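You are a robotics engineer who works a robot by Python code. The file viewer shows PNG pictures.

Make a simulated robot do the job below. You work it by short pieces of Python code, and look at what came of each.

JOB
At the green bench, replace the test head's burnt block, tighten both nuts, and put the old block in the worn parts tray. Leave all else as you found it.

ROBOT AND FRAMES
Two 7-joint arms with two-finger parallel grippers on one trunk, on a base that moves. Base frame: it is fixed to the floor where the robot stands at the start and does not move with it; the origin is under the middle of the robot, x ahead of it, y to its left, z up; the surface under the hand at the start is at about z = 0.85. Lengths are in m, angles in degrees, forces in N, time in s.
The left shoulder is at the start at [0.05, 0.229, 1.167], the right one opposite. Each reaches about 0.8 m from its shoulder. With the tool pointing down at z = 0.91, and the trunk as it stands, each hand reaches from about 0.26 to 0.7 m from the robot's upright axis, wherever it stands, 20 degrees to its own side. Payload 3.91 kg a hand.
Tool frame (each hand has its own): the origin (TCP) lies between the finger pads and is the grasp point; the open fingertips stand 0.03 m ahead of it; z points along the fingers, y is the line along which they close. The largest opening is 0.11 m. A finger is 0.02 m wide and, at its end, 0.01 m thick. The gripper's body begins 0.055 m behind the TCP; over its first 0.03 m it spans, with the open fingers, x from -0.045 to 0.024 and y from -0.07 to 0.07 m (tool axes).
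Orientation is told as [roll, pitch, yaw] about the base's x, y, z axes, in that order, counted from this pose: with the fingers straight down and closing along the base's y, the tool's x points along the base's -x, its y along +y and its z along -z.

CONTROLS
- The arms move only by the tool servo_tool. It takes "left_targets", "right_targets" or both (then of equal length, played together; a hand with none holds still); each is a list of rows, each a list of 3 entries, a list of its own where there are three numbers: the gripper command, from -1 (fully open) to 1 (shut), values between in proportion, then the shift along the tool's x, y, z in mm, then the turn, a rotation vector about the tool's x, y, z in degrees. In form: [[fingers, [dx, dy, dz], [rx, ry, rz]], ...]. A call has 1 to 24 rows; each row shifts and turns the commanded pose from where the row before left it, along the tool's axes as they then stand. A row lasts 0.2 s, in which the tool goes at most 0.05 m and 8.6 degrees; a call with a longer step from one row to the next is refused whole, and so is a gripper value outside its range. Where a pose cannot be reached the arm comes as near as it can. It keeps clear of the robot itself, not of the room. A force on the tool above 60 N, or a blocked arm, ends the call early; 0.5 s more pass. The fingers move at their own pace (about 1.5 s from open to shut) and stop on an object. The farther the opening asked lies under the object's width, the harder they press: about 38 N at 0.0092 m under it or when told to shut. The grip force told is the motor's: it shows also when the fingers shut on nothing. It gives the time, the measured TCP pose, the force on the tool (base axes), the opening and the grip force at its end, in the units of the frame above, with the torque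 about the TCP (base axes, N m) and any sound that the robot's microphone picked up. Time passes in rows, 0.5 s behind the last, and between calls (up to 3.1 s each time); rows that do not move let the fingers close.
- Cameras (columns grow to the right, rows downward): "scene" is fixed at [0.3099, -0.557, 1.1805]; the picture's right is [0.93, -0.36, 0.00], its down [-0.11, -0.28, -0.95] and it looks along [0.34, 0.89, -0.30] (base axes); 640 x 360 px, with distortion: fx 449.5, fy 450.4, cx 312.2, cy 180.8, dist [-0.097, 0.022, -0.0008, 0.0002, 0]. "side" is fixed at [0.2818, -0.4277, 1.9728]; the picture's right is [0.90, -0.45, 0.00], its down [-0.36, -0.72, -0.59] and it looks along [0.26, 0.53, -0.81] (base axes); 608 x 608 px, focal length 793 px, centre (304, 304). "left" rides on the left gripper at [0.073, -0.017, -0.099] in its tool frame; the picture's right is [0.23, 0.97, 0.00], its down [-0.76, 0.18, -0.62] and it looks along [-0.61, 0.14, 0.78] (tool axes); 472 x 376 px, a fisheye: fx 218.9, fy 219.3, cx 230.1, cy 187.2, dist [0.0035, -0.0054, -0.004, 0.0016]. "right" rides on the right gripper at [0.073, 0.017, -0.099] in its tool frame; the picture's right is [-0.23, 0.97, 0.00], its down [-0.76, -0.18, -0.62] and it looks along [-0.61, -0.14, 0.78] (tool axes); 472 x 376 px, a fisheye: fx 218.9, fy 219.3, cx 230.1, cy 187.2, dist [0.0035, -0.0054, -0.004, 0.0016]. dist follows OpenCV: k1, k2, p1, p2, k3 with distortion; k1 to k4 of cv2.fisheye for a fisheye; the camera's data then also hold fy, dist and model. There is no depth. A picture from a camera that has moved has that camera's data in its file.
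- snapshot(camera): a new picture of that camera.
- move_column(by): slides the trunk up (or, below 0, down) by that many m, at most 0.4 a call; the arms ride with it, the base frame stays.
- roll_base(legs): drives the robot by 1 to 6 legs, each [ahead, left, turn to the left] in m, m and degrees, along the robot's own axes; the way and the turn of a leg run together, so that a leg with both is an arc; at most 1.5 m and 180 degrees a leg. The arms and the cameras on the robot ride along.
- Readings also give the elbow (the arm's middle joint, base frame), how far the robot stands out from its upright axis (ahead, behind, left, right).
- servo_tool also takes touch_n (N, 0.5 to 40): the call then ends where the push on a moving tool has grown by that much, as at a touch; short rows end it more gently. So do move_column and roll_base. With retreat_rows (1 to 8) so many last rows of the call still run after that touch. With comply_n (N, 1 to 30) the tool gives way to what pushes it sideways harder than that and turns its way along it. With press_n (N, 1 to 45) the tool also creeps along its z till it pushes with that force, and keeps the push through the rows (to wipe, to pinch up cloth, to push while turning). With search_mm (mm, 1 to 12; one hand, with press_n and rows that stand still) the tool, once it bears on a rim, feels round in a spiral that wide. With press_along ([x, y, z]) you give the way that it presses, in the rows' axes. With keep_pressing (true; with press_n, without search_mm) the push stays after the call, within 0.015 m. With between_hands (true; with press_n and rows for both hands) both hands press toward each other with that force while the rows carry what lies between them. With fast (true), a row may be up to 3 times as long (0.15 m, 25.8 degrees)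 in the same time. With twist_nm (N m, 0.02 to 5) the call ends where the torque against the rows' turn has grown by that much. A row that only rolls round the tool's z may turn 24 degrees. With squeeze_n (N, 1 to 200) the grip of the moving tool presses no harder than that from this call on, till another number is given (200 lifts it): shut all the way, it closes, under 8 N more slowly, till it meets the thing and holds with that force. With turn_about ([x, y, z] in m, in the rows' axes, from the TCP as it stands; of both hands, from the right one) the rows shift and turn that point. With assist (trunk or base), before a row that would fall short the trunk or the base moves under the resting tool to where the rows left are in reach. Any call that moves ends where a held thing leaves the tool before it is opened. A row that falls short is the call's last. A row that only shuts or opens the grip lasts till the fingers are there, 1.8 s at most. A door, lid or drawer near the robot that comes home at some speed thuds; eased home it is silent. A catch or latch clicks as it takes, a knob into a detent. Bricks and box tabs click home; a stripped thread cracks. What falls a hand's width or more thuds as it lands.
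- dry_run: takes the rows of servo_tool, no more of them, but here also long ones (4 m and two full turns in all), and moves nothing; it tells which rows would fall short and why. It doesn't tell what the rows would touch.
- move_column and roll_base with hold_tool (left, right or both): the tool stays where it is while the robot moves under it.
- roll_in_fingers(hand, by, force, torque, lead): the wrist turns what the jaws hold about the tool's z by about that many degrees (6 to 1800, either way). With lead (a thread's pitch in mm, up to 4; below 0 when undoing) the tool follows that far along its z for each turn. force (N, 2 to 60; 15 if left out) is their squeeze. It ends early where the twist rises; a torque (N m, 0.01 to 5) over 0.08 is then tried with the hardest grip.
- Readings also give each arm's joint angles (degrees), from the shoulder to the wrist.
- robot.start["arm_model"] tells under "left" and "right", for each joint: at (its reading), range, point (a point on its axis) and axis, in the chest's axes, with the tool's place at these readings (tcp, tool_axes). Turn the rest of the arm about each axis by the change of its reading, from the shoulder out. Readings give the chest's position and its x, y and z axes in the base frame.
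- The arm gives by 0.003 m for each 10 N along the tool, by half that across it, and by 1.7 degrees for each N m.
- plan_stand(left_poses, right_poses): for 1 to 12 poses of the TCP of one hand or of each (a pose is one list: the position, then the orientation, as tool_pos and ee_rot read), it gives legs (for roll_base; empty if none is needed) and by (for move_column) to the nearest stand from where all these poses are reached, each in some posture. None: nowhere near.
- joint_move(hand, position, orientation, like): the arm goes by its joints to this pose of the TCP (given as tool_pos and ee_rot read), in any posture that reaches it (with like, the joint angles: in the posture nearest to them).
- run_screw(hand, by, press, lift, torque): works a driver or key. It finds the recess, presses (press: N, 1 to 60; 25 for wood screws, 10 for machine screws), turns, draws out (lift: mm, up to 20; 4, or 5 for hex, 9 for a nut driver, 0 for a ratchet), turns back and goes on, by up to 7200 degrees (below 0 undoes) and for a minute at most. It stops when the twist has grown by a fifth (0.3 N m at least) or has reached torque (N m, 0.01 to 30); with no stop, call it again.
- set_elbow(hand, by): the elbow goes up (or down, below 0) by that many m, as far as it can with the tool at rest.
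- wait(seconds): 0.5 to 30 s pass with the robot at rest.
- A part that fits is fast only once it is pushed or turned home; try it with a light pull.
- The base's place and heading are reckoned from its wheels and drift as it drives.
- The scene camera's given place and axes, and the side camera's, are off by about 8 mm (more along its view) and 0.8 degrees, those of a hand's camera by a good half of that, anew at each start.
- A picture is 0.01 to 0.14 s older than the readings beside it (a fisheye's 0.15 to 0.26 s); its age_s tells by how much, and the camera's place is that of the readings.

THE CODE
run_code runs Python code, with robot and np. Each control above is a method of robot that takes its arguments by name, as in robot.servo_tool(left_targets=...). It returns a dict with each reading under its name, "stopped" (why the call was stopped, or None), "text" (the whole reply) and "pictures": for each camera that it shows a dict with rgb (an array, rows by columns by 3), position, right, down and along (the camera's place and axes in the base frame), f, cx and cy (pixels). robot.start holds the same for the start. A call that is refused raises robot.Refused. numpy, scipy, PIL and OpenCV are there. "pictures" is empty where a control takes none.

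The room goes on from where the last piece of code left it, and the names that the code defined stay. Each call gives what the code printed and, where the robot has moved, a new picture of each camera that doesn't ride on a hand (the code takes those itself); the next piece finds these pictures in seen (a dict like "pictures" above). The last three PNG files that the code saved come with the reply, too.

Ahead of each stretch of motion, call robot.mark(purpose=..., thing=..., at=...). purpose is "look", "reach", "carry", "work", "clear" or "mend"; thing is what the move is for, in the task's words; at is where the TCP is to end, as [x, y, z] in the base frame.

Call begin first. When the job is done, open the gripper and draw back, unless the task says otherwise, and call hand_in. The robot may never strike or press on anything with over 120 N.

Request:
begin()

```text
The code runs in /workdir/runs/start0.
time: 0.0
left_tool_pos: [0.4215, 0.4008, 1.0212]
left_ee_rot: [-0.1, -0.2, 0.2]
left_ft_force: [0.1, 0.2, -0.1]
left_ft_torque: [-0.01, -0.01, 0.0]
left_width: 0.1101
left_grasp_force: 0.0
left_joint angles: [-35.9, 114.8, 29.9, 102.8, 107.8, -77.6, 24.6]
left_elbow: [0.1466, 0.5038, 1.2711]
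right_tool_pos: [0.4144, 0.0414, 1.1259]
right_ee_rot: [0.0, -0.1, -0.1]
right_ft_force: [0.2, 0.1, 0.1]
right_ft_torque: [-0.02, 0.01, 0.01]
right_width: 0.11
right_grasp_force: 0.0
right_joint angles: [103.3, 6.1, -78.7, 84.6, -77.7, 103.5, -98.6]
right_elbow: [0.3525, -0.2405, 1.242]
trunk travel left (down, up): [-0.387, 0.116]
robot x, y, heading: [-0.001, -0.0028, 0.1]
stands out: [0.467, 0.295, 0.576, 0.302]
chest position: [0.0006, -0.0001, 1.1661]
chest axes: [[1.0, 0.0, 0.0], [0.0, 1.0, 0.0], [0.0, 0.0, 1.0]]
at 0 s; pictures: scene, side
```

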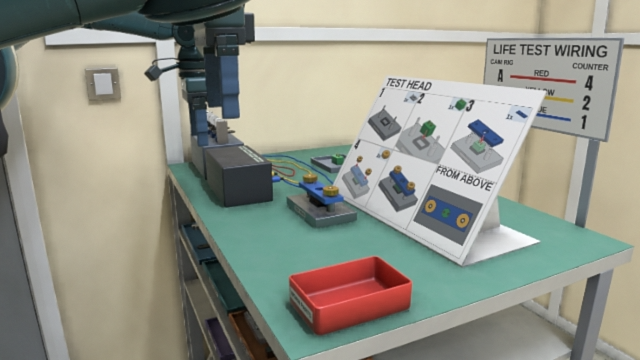

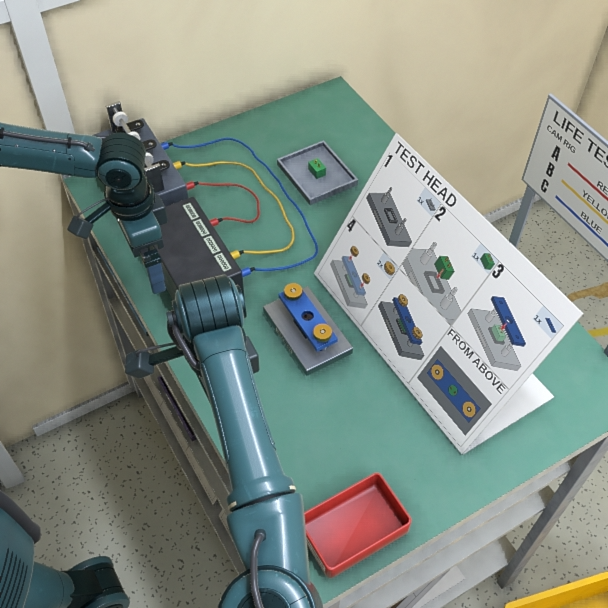

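```python
from PIL import Image
import cv2
print(robot.start.keys())
P=robot.start['pictures']
for k,v in P.items():
    print(k,{a:b for a,b in v.items() if a!='rgb'})
def save(rgb,name,box=None,s=1):
    im=Image.fromarray(np.asarray(rgb).astype(np.uint8))
    if box: im=im.crop(box)
    im=im.resize((int(im.width*s),int(im.height*s)),Image.BICUBIC)
    im.save(name)
save(P['side']['rgb'],'a.png',(300,120,600,460),4)
r=robot.snapshot('right'); print(r.keys()); 
R0=r['pictures']['right']; save(R0['rgb'],'b.png',None,2.5)
r=robot.snapshot('left'); L0=r['pictures']['left']; save(L0['rgb'],'c.png',None,2.5)
print({a:b for a,b in R0.items() if a!='rgb'})
print(robot.start['arm_model'])
```

```text
dict_keys(['stopped', 'text', 'time', 'left_tool_pos', 'left_ee_rot', 'left_ft_force', 'left_ft_torque', 'left_width', 'left_grasp_force', 'left_joint angles', 'left_elbow', 'right_tool_pos', 'right_ee_rot', 'right_ft_force', 'right_ft_torque', 'right_width', 'right_grasp_force', 'right_joint angles', 'right_elbow', 'trunk travel left (down, up)', 'robot x, y, heading', 'stands out', 'chest position', 'chest axes', 'pictures', 'arm_model'])
scene {'position': array([ 0.3099, -0.557 ,  1.1805]), 'right': array([ 0.933 , -0.3599,  0.    ]), 'down': array([-0.1072, -0.2778, -0.9546]), 'along': array([ 0.3436,  0.8907, -0.2977]), 'f': 449.5, 'cx': 312.2, 'cy': 180.8, 'fy': 450.4, 'dist': array([-0.097 ,  0.022 , -0.0008,  0.0002,  0.    ]), 'model': 'radial', 'age_s': 0.051}
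right {'position': array([0.3417, 0.0588, 1.2252]), 'right': array([2.282e-01, 9.736e-01, 1.000e-04]), 'down': array([ 0.7613, -0.1786,  0.6233]), 'along': array([ 0.6069, -0.1423, -0.782 ]), 'f': 218.9, 'cx': 230.1, 'cy': 187.2, 'fy': 219.3, 'dist': array([ 0.0035, -0.0054, -0.004 ,  0.0016]), 'model': 'fisheye', 'age_s': 0.161}
left {'position': array([0.3478, 0.3832, 1.1201]), 'right': array([-2.291e-01,  9.735e-01,  1.000e-04]), 'down': array([0.7601, 0.1788, 0.6247]), 'along': array([ 0.6081,  0.1432, -0.7809]), 'f': 218.9, 'cx': 230.1, 'cy': 187.2, 'fy': 219.3, 'dist': array([ 0.0035, -0.0054, -0.004 ,  0.0016]), 'model': 'fisheye', 'age_s': 0.225}
side {'position': array([ 0.2818, -0.4277,  1.9728]), 'right': array([ 0.8952, -0.4458,  0.    ]), 'down': array([-0.3596, -0.7221, -0.591 ]), 'along': array([ 0.2634,  0.529 , -0.8067]), 'f': 792.7, 'cx': 304.0, 'cy': 304.0, 'age_s': 0.017}
Traceback (most recent call last):
  File "code1", line 14, in <module>
    r=robot.snapshot('right'); print(r.keys());
TypeError: Robot.__getattr__.<locals>.call() takes 0 positional arguments but 1 was given
at 0 s; pictures: a.png
```

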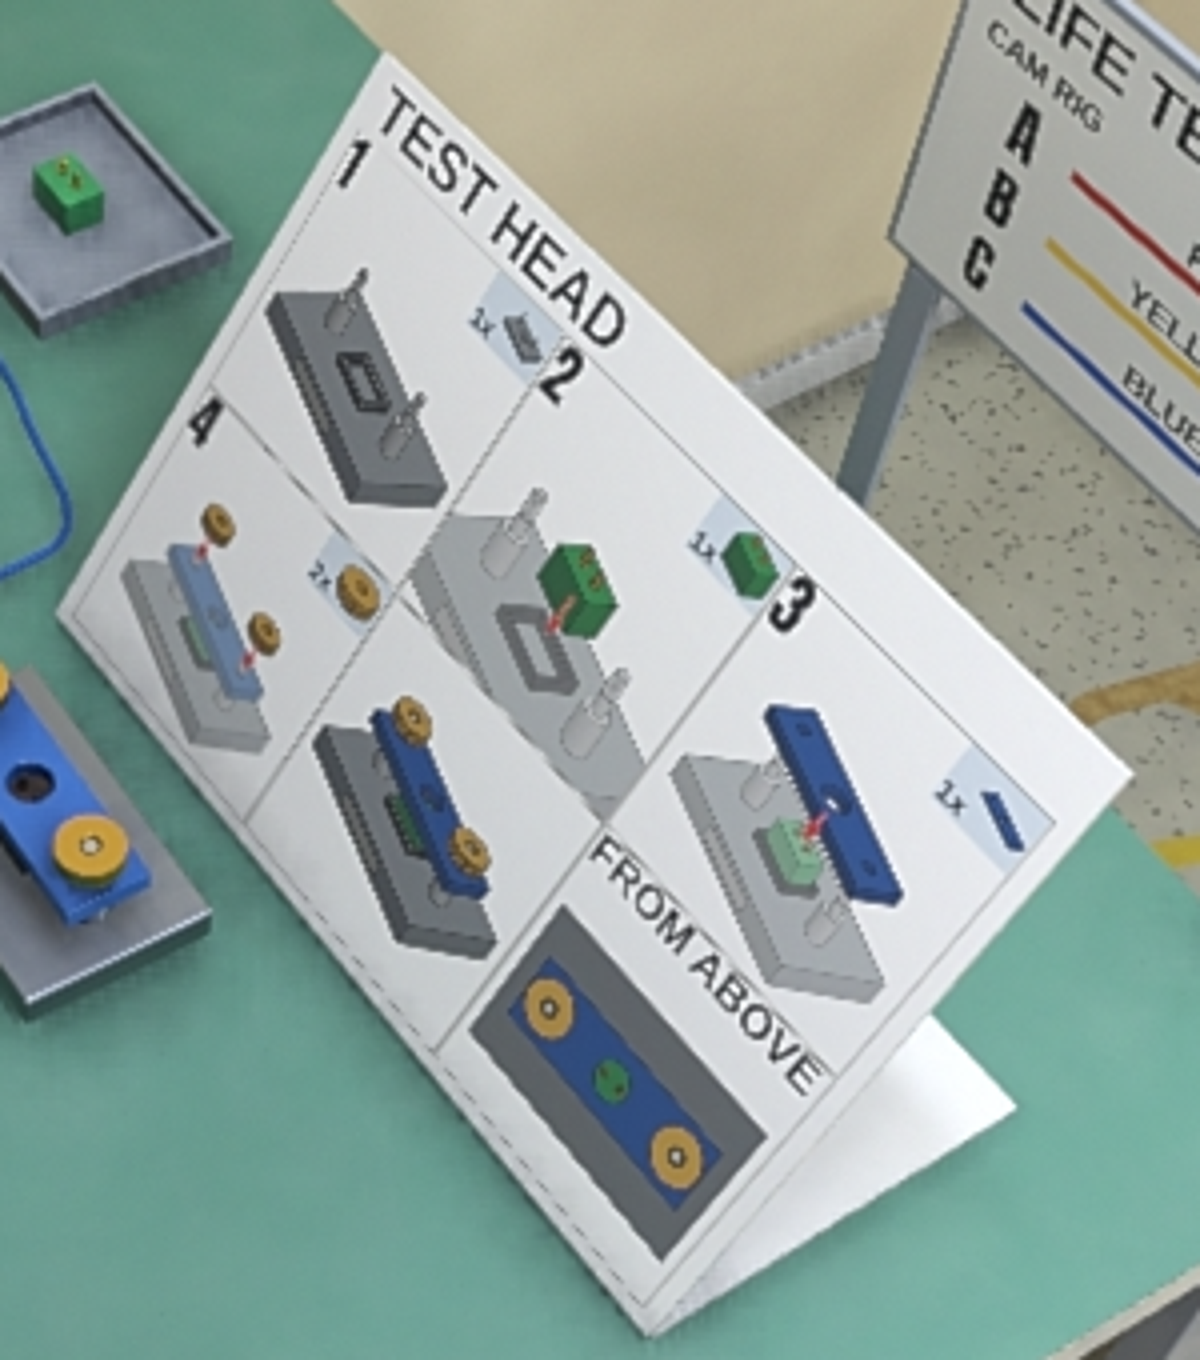

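```python
R0=P['right'];L0=P['left']
save(R0['rgb'],'b.png',None,3)
save(L0['rgb'],'c.png',None,3)
save(P['scene']['rgb'],'a.png',(180,60,560,350),4)
print(robot.start['arm_model'])
```

```text
{'left': {'at': [-35.92, 114.8, 29.9, 102.82, 107.8, -77.6, 24.63], 'range': [[-66.0, 170.0], [-23.0, 147.0], [-147.0, 147.0], [2.0, 144.0], [-164.0, 164.0], [-115.0, 115.0], [-172.0, 172.0]], 'point': [[0.05, 0.1646, 0.0], [0.05, 0.229, 0.0], [0.0729, 0.3134, 0.0316], [0.1456, 0.5062, 0.1025], [0.2401, 0.4841, 0.0879], [0.4214, 0.4014, 0.0443], [0.4214, 0.4014, -0.0107]], 'axis': [[0.0, -1.0, 0.0], [0.8099, 0.0, -0.5866], [-0.2461, -0.9078, -0.3397], [-0.0579, 0.3636, -0.9297], [-0.8888, 0.4053, 0.2139], [-0.4151, -0.9098, -0.0011], [-0.0013, -0.0006, 1.0]], 'slides': [False, False, False, False, False, False, False], 'tcp': [0.4216, 0.4015, -0.1457], 'tool_axes': [[-1.0, -0.0017, -0.0013], [-0.0017, 1.0, 0.0006], [0.0013, 0.0006, -1.0]]}, 'right': {'at': [103.32, 6.11, -78.74, 84.64, -77.71, 103.52, -98.64], 'range': [[-66.0, 170.0], [-23.0, 147.0], [-147.0, 147.0], [2.0, 144.0], [-164.0, 164.0], [-115.0, 115.0], [-172.0, 172.0]], 'point': [[0.05, -0.1646, 0.0], [0.05, -0.229, 0.0], [0.14, -0.2389, 0.0213], [0.3511, -0.2425, 0.0753], [0.3843, -0.1542, 0.102], [0.4143, 0.0419, 0.1498], [0.4144, 0.0419, 0.0948]], 'axis': [[0.0, -1.0, 0.0], [0.2304, 0.0, -0.9731], [0.9676, -0.1065, 0.2291], [-0.2462, -0.1941, 0.9496], [0.1468, 0.961, 0.2345], [-0.9885, 0.1513, -0.0012], [0.0013, 0.0006, -1.0]], 'slides': [False, False, False, False, False, False, False], 'tcp': [0.4145, 0.042, -0.0402], 'tool_axes': [[-1.0, 0.0011, -0.0013], [0.0011, 1.0, 0.0006], [0.0013, 0.0006, -1.0]]}}
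at 0 s; pictures: b.png, c.png, a.png
```

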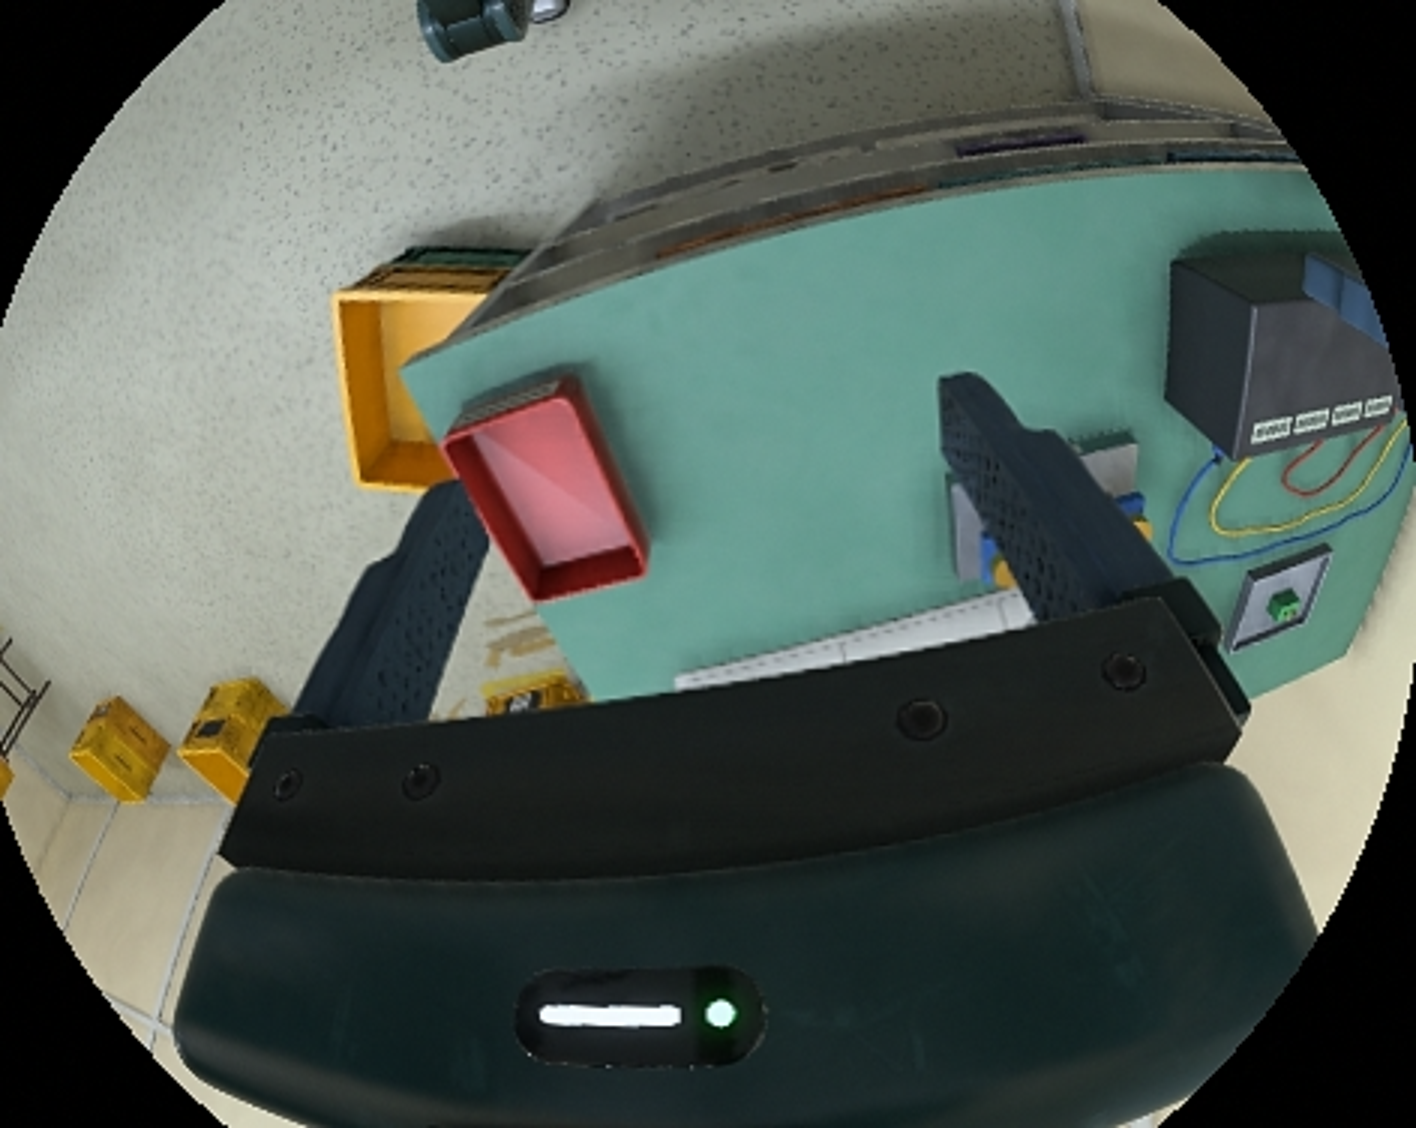

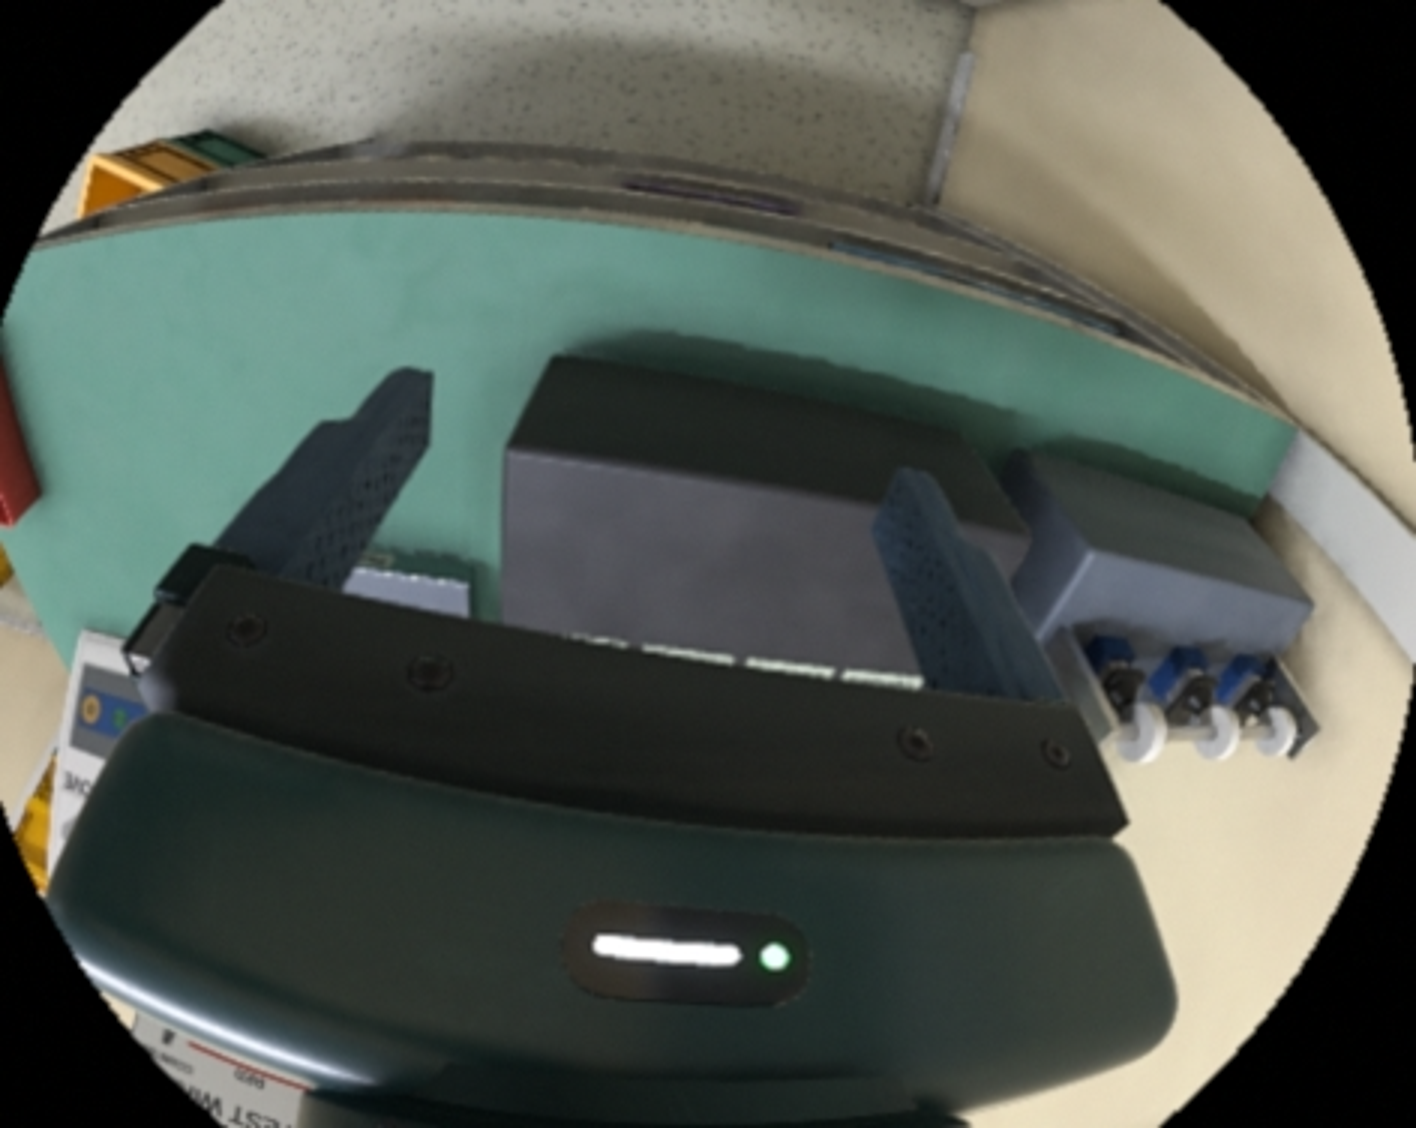

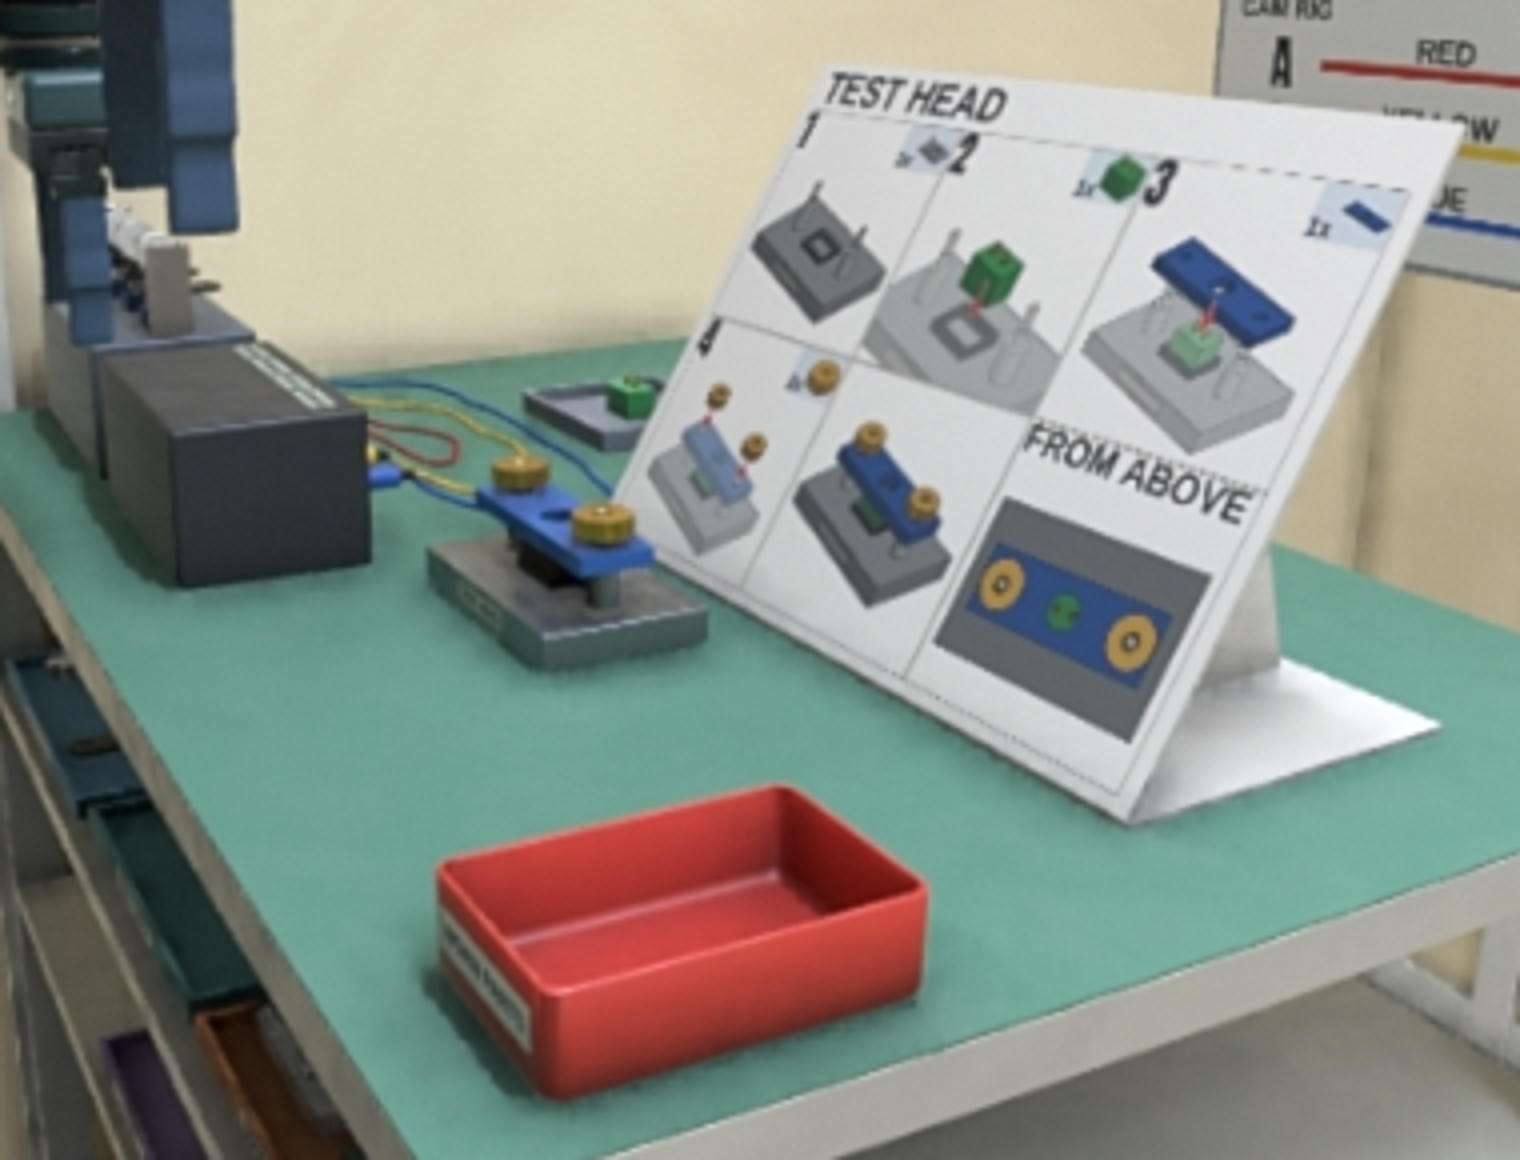

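```python
from scipy.spatial.transform import Rotation as Rot
from PIL import ImageDraw
def Kof(c): return np.array([[c['f'],0,c['cx']],[0,c.get('fy',c['f']),c['cy']],[0,0,1.]])
def Rof(c): 
    M=np.stack([c['right'],c['down'],c['along']],1); U,_,Vt=np.linalg.svd(M); return U@Vt
def ray(c,uv):
    p=np.array(uv,float).reshape(-1,1,2);K=Kof(c)
    m=c.get('model')
    if m=='fisheye': n=cv2.fisheye.undistortPoints(p,K,np.array(c['dist'],float))
    elif m=='radial': n=cv2.undistortPoints(p,K,np.array(c['dist'],float))
    else: n=cv2.undistortPoints(p,K,None)
    n=n.reshape(-1,2); d=np.c_[n,np.ones(len(n))]@Rof(c).T
    d/=np.linalg.norm(d,axis=1)[:,None]
    return d[0] if np.ndim(uv)==1 else d
def proj(c,X):
    X=np.array(X,float); one=X.ndim==1
    q=(X.reshape(-1,3)-c['position'])@Rof(c);K=Kof(c);m=c.get('model')
    if m=='fisheye':
        r=np.hypot(q[:,0],q[:,1]);th=np.arctan2(r,q[:,2]);k=c['dist']
        td=th*(1+k[0]*th**2+k[1]*th**4+k[2]*th**6+k[3]*th**8)
        uv=np.c_[K[0,0]*td*q[:,0]/r+K[0,2],K[1,1]*td*q[:,1]/r+K[1,2]]
    else:
        uv=cv2.projectPoints(q,np.zeros(3),np.zeros(3),K,np.array(c['dist'],float) if m=='radial' else None)[0].reshape(-1,2)
    return uv[0] if one else uv
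def onz(c,uv,z):
    d=ray(c,uv); 
    if d.ndim==1: return c['position']+d*(z-c['position'][2])/d[2]
    return c['position']+d*((z-c['position'][2])/d[:,2])[:,None]
def tri(*obs):
    A=np.zeros((3,3));b=np.zeros(3)
    for c,uv in obs:
        d=ray(c,uv);M=np.eye(3)-np.outer(d,d);A+=M;b+=M@c['position']
    X=np.linalg.solve(A,b)
    return X,[np.round(proj(c,X)-uv,1) for c,uv in obs]
def crop(c,name,box,s,step=10,pts=None):
    rgb=c['rgb'] if isinstance(c,dict) else c
    im=Image.fromarray(np.asarray(rgb).clip(0,255).astype(np.uint8)).crop(box)
    im=im.resize((int(im.width*s),int(im.height*s)),Image.BICUBIC)
    d=ImageDraw.Draw(im)
    for u in range((box[0]//step+1)*step,box[2],step):
        x=(u+.5-box[0])*s; d.line([x,0,x,10],fill='yellow'); d.text((x+2,10),str(u),fill='yellow')
    for v in range((box[1]//step+1)*step,box[3],step):
        y=(v+.5-box[1])*s; d.line([0,y,10,y],fill='yellow'); d.text((12,y-4),str(v),fill='yellow')
    if pts is not None:
        for u,v in pts:
            x=(u+.5-box[0])*s;y=(v+.5-box[1])*s; d.ellipse([x-1.5,y-1.5,x+1.5,y+1.5],fill='red')
    im.save(name)
def avg(cam,n=6):
    cs=[robot.snapshot(camera=cam)['pictures'][cam] for i in range(n)]
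    c=dict(cs[-1]); c['rgb']=np.mean([np.asarray(x['rgb'],float) for x in cs],0); return c
np.set_printoptions(precision=4,suppress=True)
S0=avg('scene');D0=avg('side')
crop(S0,'a.png',(275,145,375,235),12)
crop(D0,'b.png',(255,270,365,380),11)
crop(D0,'c.png',(270,130,370,215),11)
```

```text
at 0 s; pictures: a.png, b.png, c.png
```

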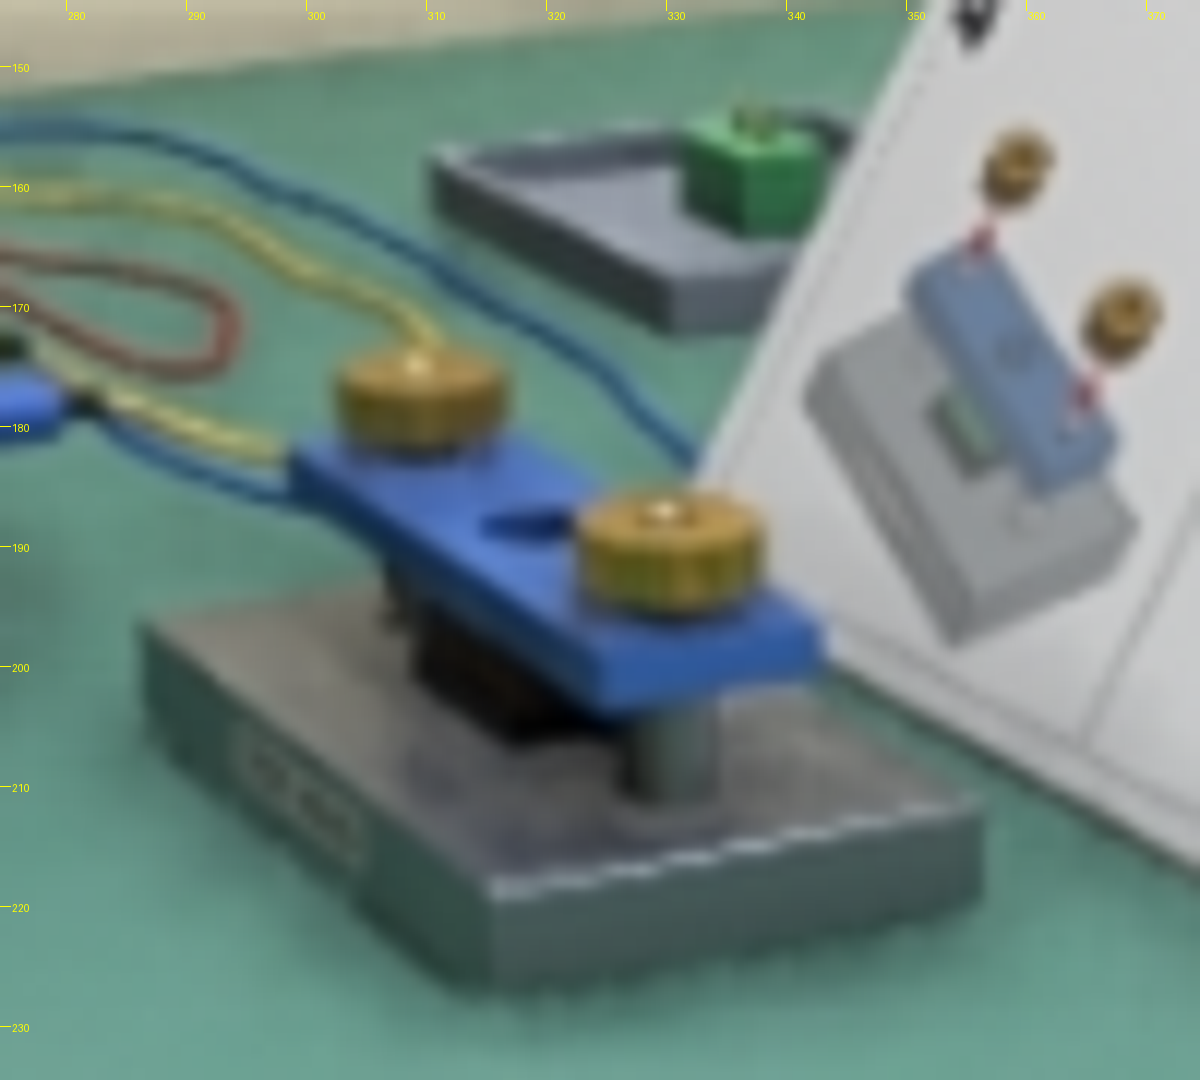

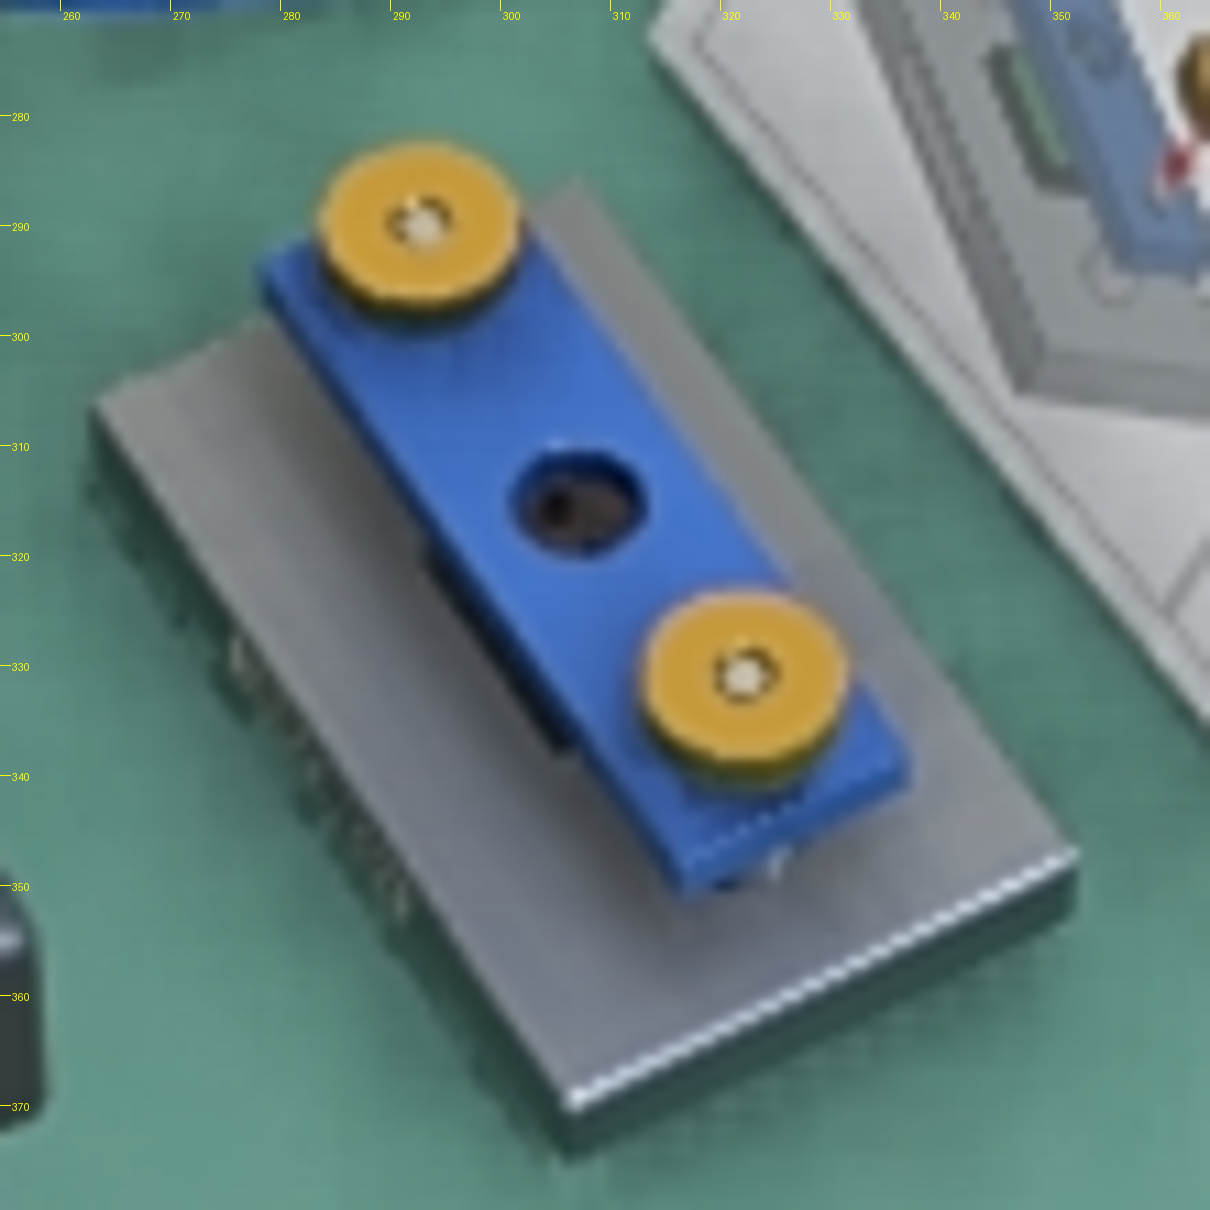

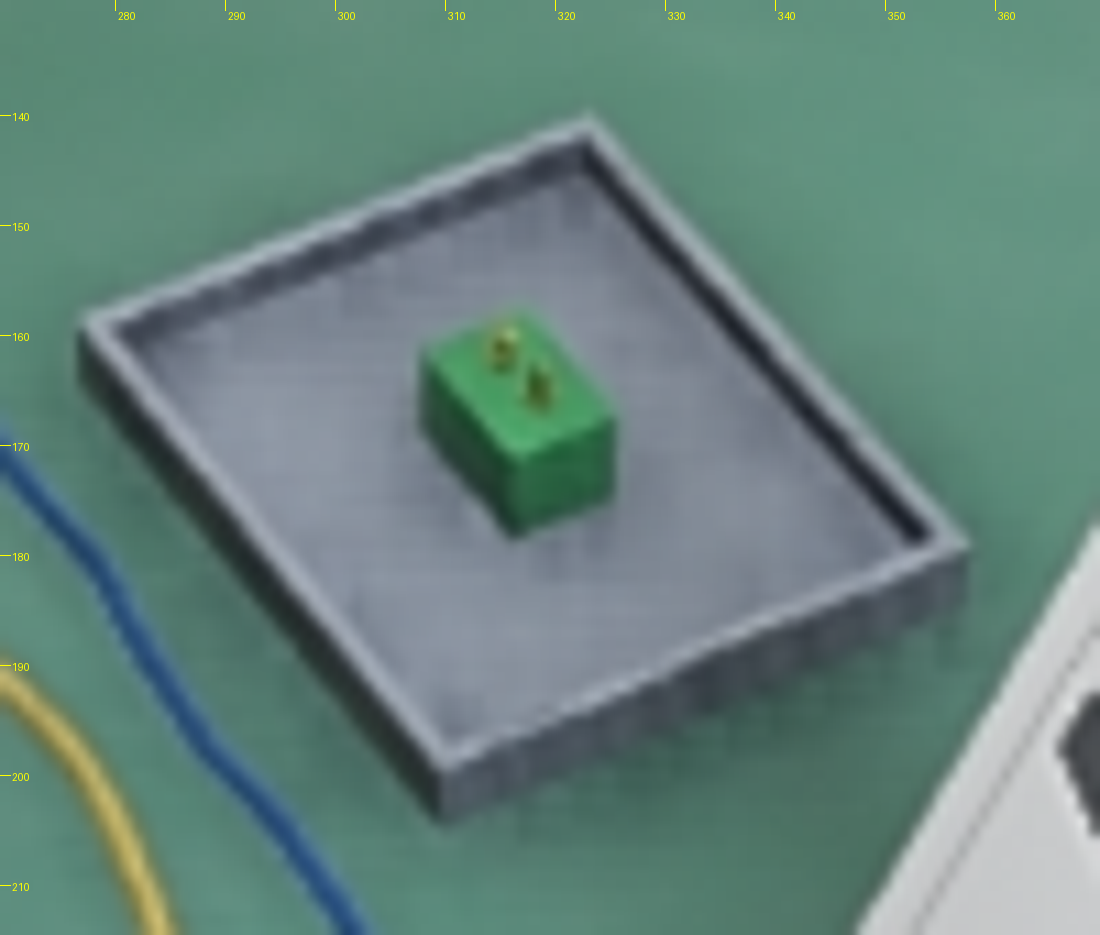

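```python
def px(box,s,x,y): return np.array([box[0]+x/s-.5,box[1]+y/s-.5])
a=lambda x,y:px((275,145),12,x,y); b=lambda x,y:px((255,270),11,x,y); c_=lambda x,y:px((270,130),11,x,y)
a4=lambda x,y:px((180,60),4,x,y); d4=lambda x,y:px((300,120),4,x,y)
pairs={'nutFar':(a(420,372),b(421,225)),'nutNear':(a(668,520),b(745,677)),
'base_nl':(a(497,888),b(573,1100)),'base_nr':(a(982,800),b(1077,852)),'base_fl':(a(140,622),b(92,402)),
'bar_nl':(a(601,652),b(682,868)),'bar_nr':(a(826,622),b(912,755)),'bar_fl':(a(291,452),b(258,265)),
'blk_nl':(a(750,165),c_(516,455)),'blk_fl':(a(684,135),c_(420,352)),'tray_nl':(a(672,280),c_(442,770)),'tray_fl':(a(428,155),c_(78,320)),
'card_tl':(a4(828,62),d4(385,50)),'card_tr':(a4(1463,127),d4(1133,775)),'card_br':(a4(1128,824),d4(648,1336)),
}
for k,(u,v) in pairs.items(): print(k,*tri((S0,u),(D0,v)))
print('card_bl',onz(D0,d4(55,615),0.85))
for p in [(305,515),(378,474),(411,520),(329,569)]: print('red',onz(D0,p,0.89))
for p in [(440,870),(780,785),(928,885),(548,995)]: print('red',onz(S0,a4(*p),0.89))
for p in [(182,588),(370,562)]: print('box bottom',onz(S0,a4(*p),0.85))
for p in [(317,250),(300,265),(247,271),(295,235),(258,210)]: print('wire',onz(D0,p,0.853))
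```

```text
nutFar [0.6315 0.3062 0.9047] [array([-2.3,  0.2]), array([ 2.9, -0.4])]
nutNear [0.637  0.2079 0.9065] [array([-2.6,  0.2]), array([ 3.1, -0.3])]
base_nl [0.5954 0.1797 0.859 ] [array([-3.1,  0.2]), array([ 3.5, -0.5])]
base_nr [0.683  0.184  0.8602] [array([-2.8,  0.2]), array([ 3.3, -0.2])]
base_fl [0.586  0.3323 0.8546] [array([-2.5,  0.2]), array([ 3.1, -0.6])]
bar_nl [0.618  0.1903 0.8921] [array([-2.7,  0.2]), array([ 3.2, -0.4])]
bar_nr [0.6583 0.1932 0.8911] [array([-2.8,  0.2]), array([ 3.3, -0.3])]
bar_fl [0.6118 0.3225 0.8871] [array([-2.6,  0.2]), array([ 3.3, -0.5])]
blk_nl [0.8197 0.5838 0.8584] [array([-2.1,  0.1]), array([ 3. , -0.3])]
blk_fl [0.816  0.615  0.8588] [array([-2.1,  0.1]), array([ 3. , -0.3])]
tray_nl [0.7762 0.5283 0.8489] [array([-2. ,  0.1]), array([ 2.8, -0.3])]
tray_fl [0.7681 0.6623 0.8469] [array([-1.8,  0.1]), array([ 2.6, -0.4])]
card_tl [0.8546 0.3818 1.105 ] [array([-1.6,  0.1]), array([ 2.4, -0.1])]
card_tr [ 0.8921 -0.0441  1.1107] [array([-1.9,  0.1]), array([2.1, 0.5])]
card_br [ 0.7444 -0.059   0.8488] [array([-4.3, -0.1]), array([4.3, 0.6])]
card_bl [0.6941 0.3628 0.85  ]
red [ 0.4714 -0.05    0.89  ]
red [ 0.5949 -0.0419  0.89  ]
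red [ 0.6021 -0.1233  0.89  ]
red [ 0.4667 -0.1327  0.89  ]
red [ 0.4678 -0.0662  0.89  ]
red [ 0.5992 -0.0527  0.89  ]
red [ 0.6094 -0.1323  0.89  ]
red [ 0.4739 -0.1454  0.89  ]
box bottom [0.4559 0.329  0.85  ]
box bottom [0.5594 0.3326 0.85  ]
wire [0.7239 0.4064 0.853 ]
wire [0.6801 0.3885 0.853 ]
wire [0.5882 0.4187 0.853 ]
wire [0.7037 0.4574 0.853 ]
wire [0.6681 0.546  0.853 ]
at 0 s; pictures: none, as the robot has not moved
```

```python
for p in [(62,178),(130,310),(200,425),(341,77),(608,432),(330,603)]: print('bench side',p,onz(D0,p,0.845))
for p in [(168,165),(230,270),(290,358),(634,246)]: print('bench scene',p,onz(S0,p,0.845))
for p in [(403,370),(700,258),(1000,185),(1290,168)]: print('bench R',onz(R0,np.array(p)/3,0.85))
for p in [(40,250),(400,212),(900,265),(1295,428)]: print('bench L',onz(L0,np.array(p)/3,0.85))
for p in [(35,432),(135,392)]: print('wall foot',onz(D0,p,0.0))
for p in [(1060,10),(1080,90)]: print('wall foot R',onz(R0,np.array(p)/3,0.0))
for p in [(950,60),(925,200)]: print('wall foot L',onz(L0,np.array(p)/3,0.0))
for z in (0.05,0.15,0.25): print('wheel',onz(D0,(125,590),z),onz(R0,np.array((480,50))/3,z))
print('blk R',onz(R0,np.array((1287,610))/3,0.875))
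crop(D0,'a.png',(0,300,300,608),4,20)
crop(D0,'b.png',(0,0,300,320),4,20)
crop(S0,'c.png',(0,0,320,360),4,20)
print(robot.plan_stand(left_poses=[[0.83,0.6,0.89,0,0,0],[0.634,0.257,0.9,0,0,0]]))
print(robot.plan_stand(left_poses=[[0.83,0.6,0.89,0,0,0],[0.634,0.257,0.9,0,0,0]],right_poses=[[0.634,0.3,0.92,0,0,0],[0.53,-0.09,0.9,0,0,0]]))
print(robot.plan_stand(left_poses=[[0.83,0.6,0.89,0,-30,0],[0.634,0.257,0.9,0,-30,0]],right_poses=[[0.634,0.3,0.92,0,0,0],[0.53,-0.09,0.9,0,0,0]]))
```

```text
bench side (62, 178) [0.3567 0.8063 0.845 ]
bench side (130, 310) [0.3711 0.4363 0.845 ]
bench side (200, 425) [0.3963 0.1724 0.845 ]
bench side (341, 77) [1.004  0.8373 0.845 ]
bench side (608, 432) [ 0.9677 -0.1258  0.845 ]
bench side (330, 603) [ 0.4539 -0.1626  0.845 ]
bench scene (168, 165) [0.3671 0.7357 0.845 ]
bench scene (230, 270) [0.4132 0.0625 0.845 ]
bench scene (290, 358) [ 0.4353 -0.1631  0.845 ]
bench scene (634, 246) [ 1.0887 -0.1205  0.845 ]
bench R [ 0.438  -0.1531  0.85  ]
bench R [0.4215 0.0457 0.85  ]
bench R [0.4035 0.228  0.85  ]
bench R [0.3837 0.4848 0.85  ]
bench L [0.4228 0.0223 0.85  ]
bench L [0.4042 0.2719 0.85  ]
bench L [0.3834 0.4819 0.85  ]
bench L [0.3677 0.7762 0.85  ]
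wall foot [0.0666 0.805  0.    ]
wall foot [ 0.3557  0.8024 -0.    ]
wall foot R [0.186  0.7945 0.    ]
wall foot R [0.3518 0.814  0.    ]
wall foot L [0.1132 0.7601 0.    ]
wall foot L [ 0.3687  0.7958 -0.    ]
wheel [0.1528 0.2682 0.05  ] [ 0.112  -0.2479  0.05  ]
wheel [0.1595 0.232  0.15  ] [ 0.1315 -0.2218  0.15  ]
wheel [0.1662 0.1958 0.25  ] [ 0.1511 -0.1957  0.25  ]
blk R [0.8213 0.595  0.875 ]
{'stopped': None, 'text': 'legs: [[0.075, 0.3, 0.0], [0.0, 0.0, -60.0]]\nby: -0.1', 'legs': [[0.075, 0.3, 0.0], [0.0, 0.0, -60.0]], 'by': -0.1, 'pictures': {}}
{'stopped': None, 'text': 'legs: None\nby: None', 'legs': None, 'by': None, 'pictures': {}}
{'stopped': None, 'text': 'legs: None\nby: None', 'legs': None, 'by': None, 'pictures': {}}
at 0 s; pictures: scene, side, a.png, b.png, c.png
```

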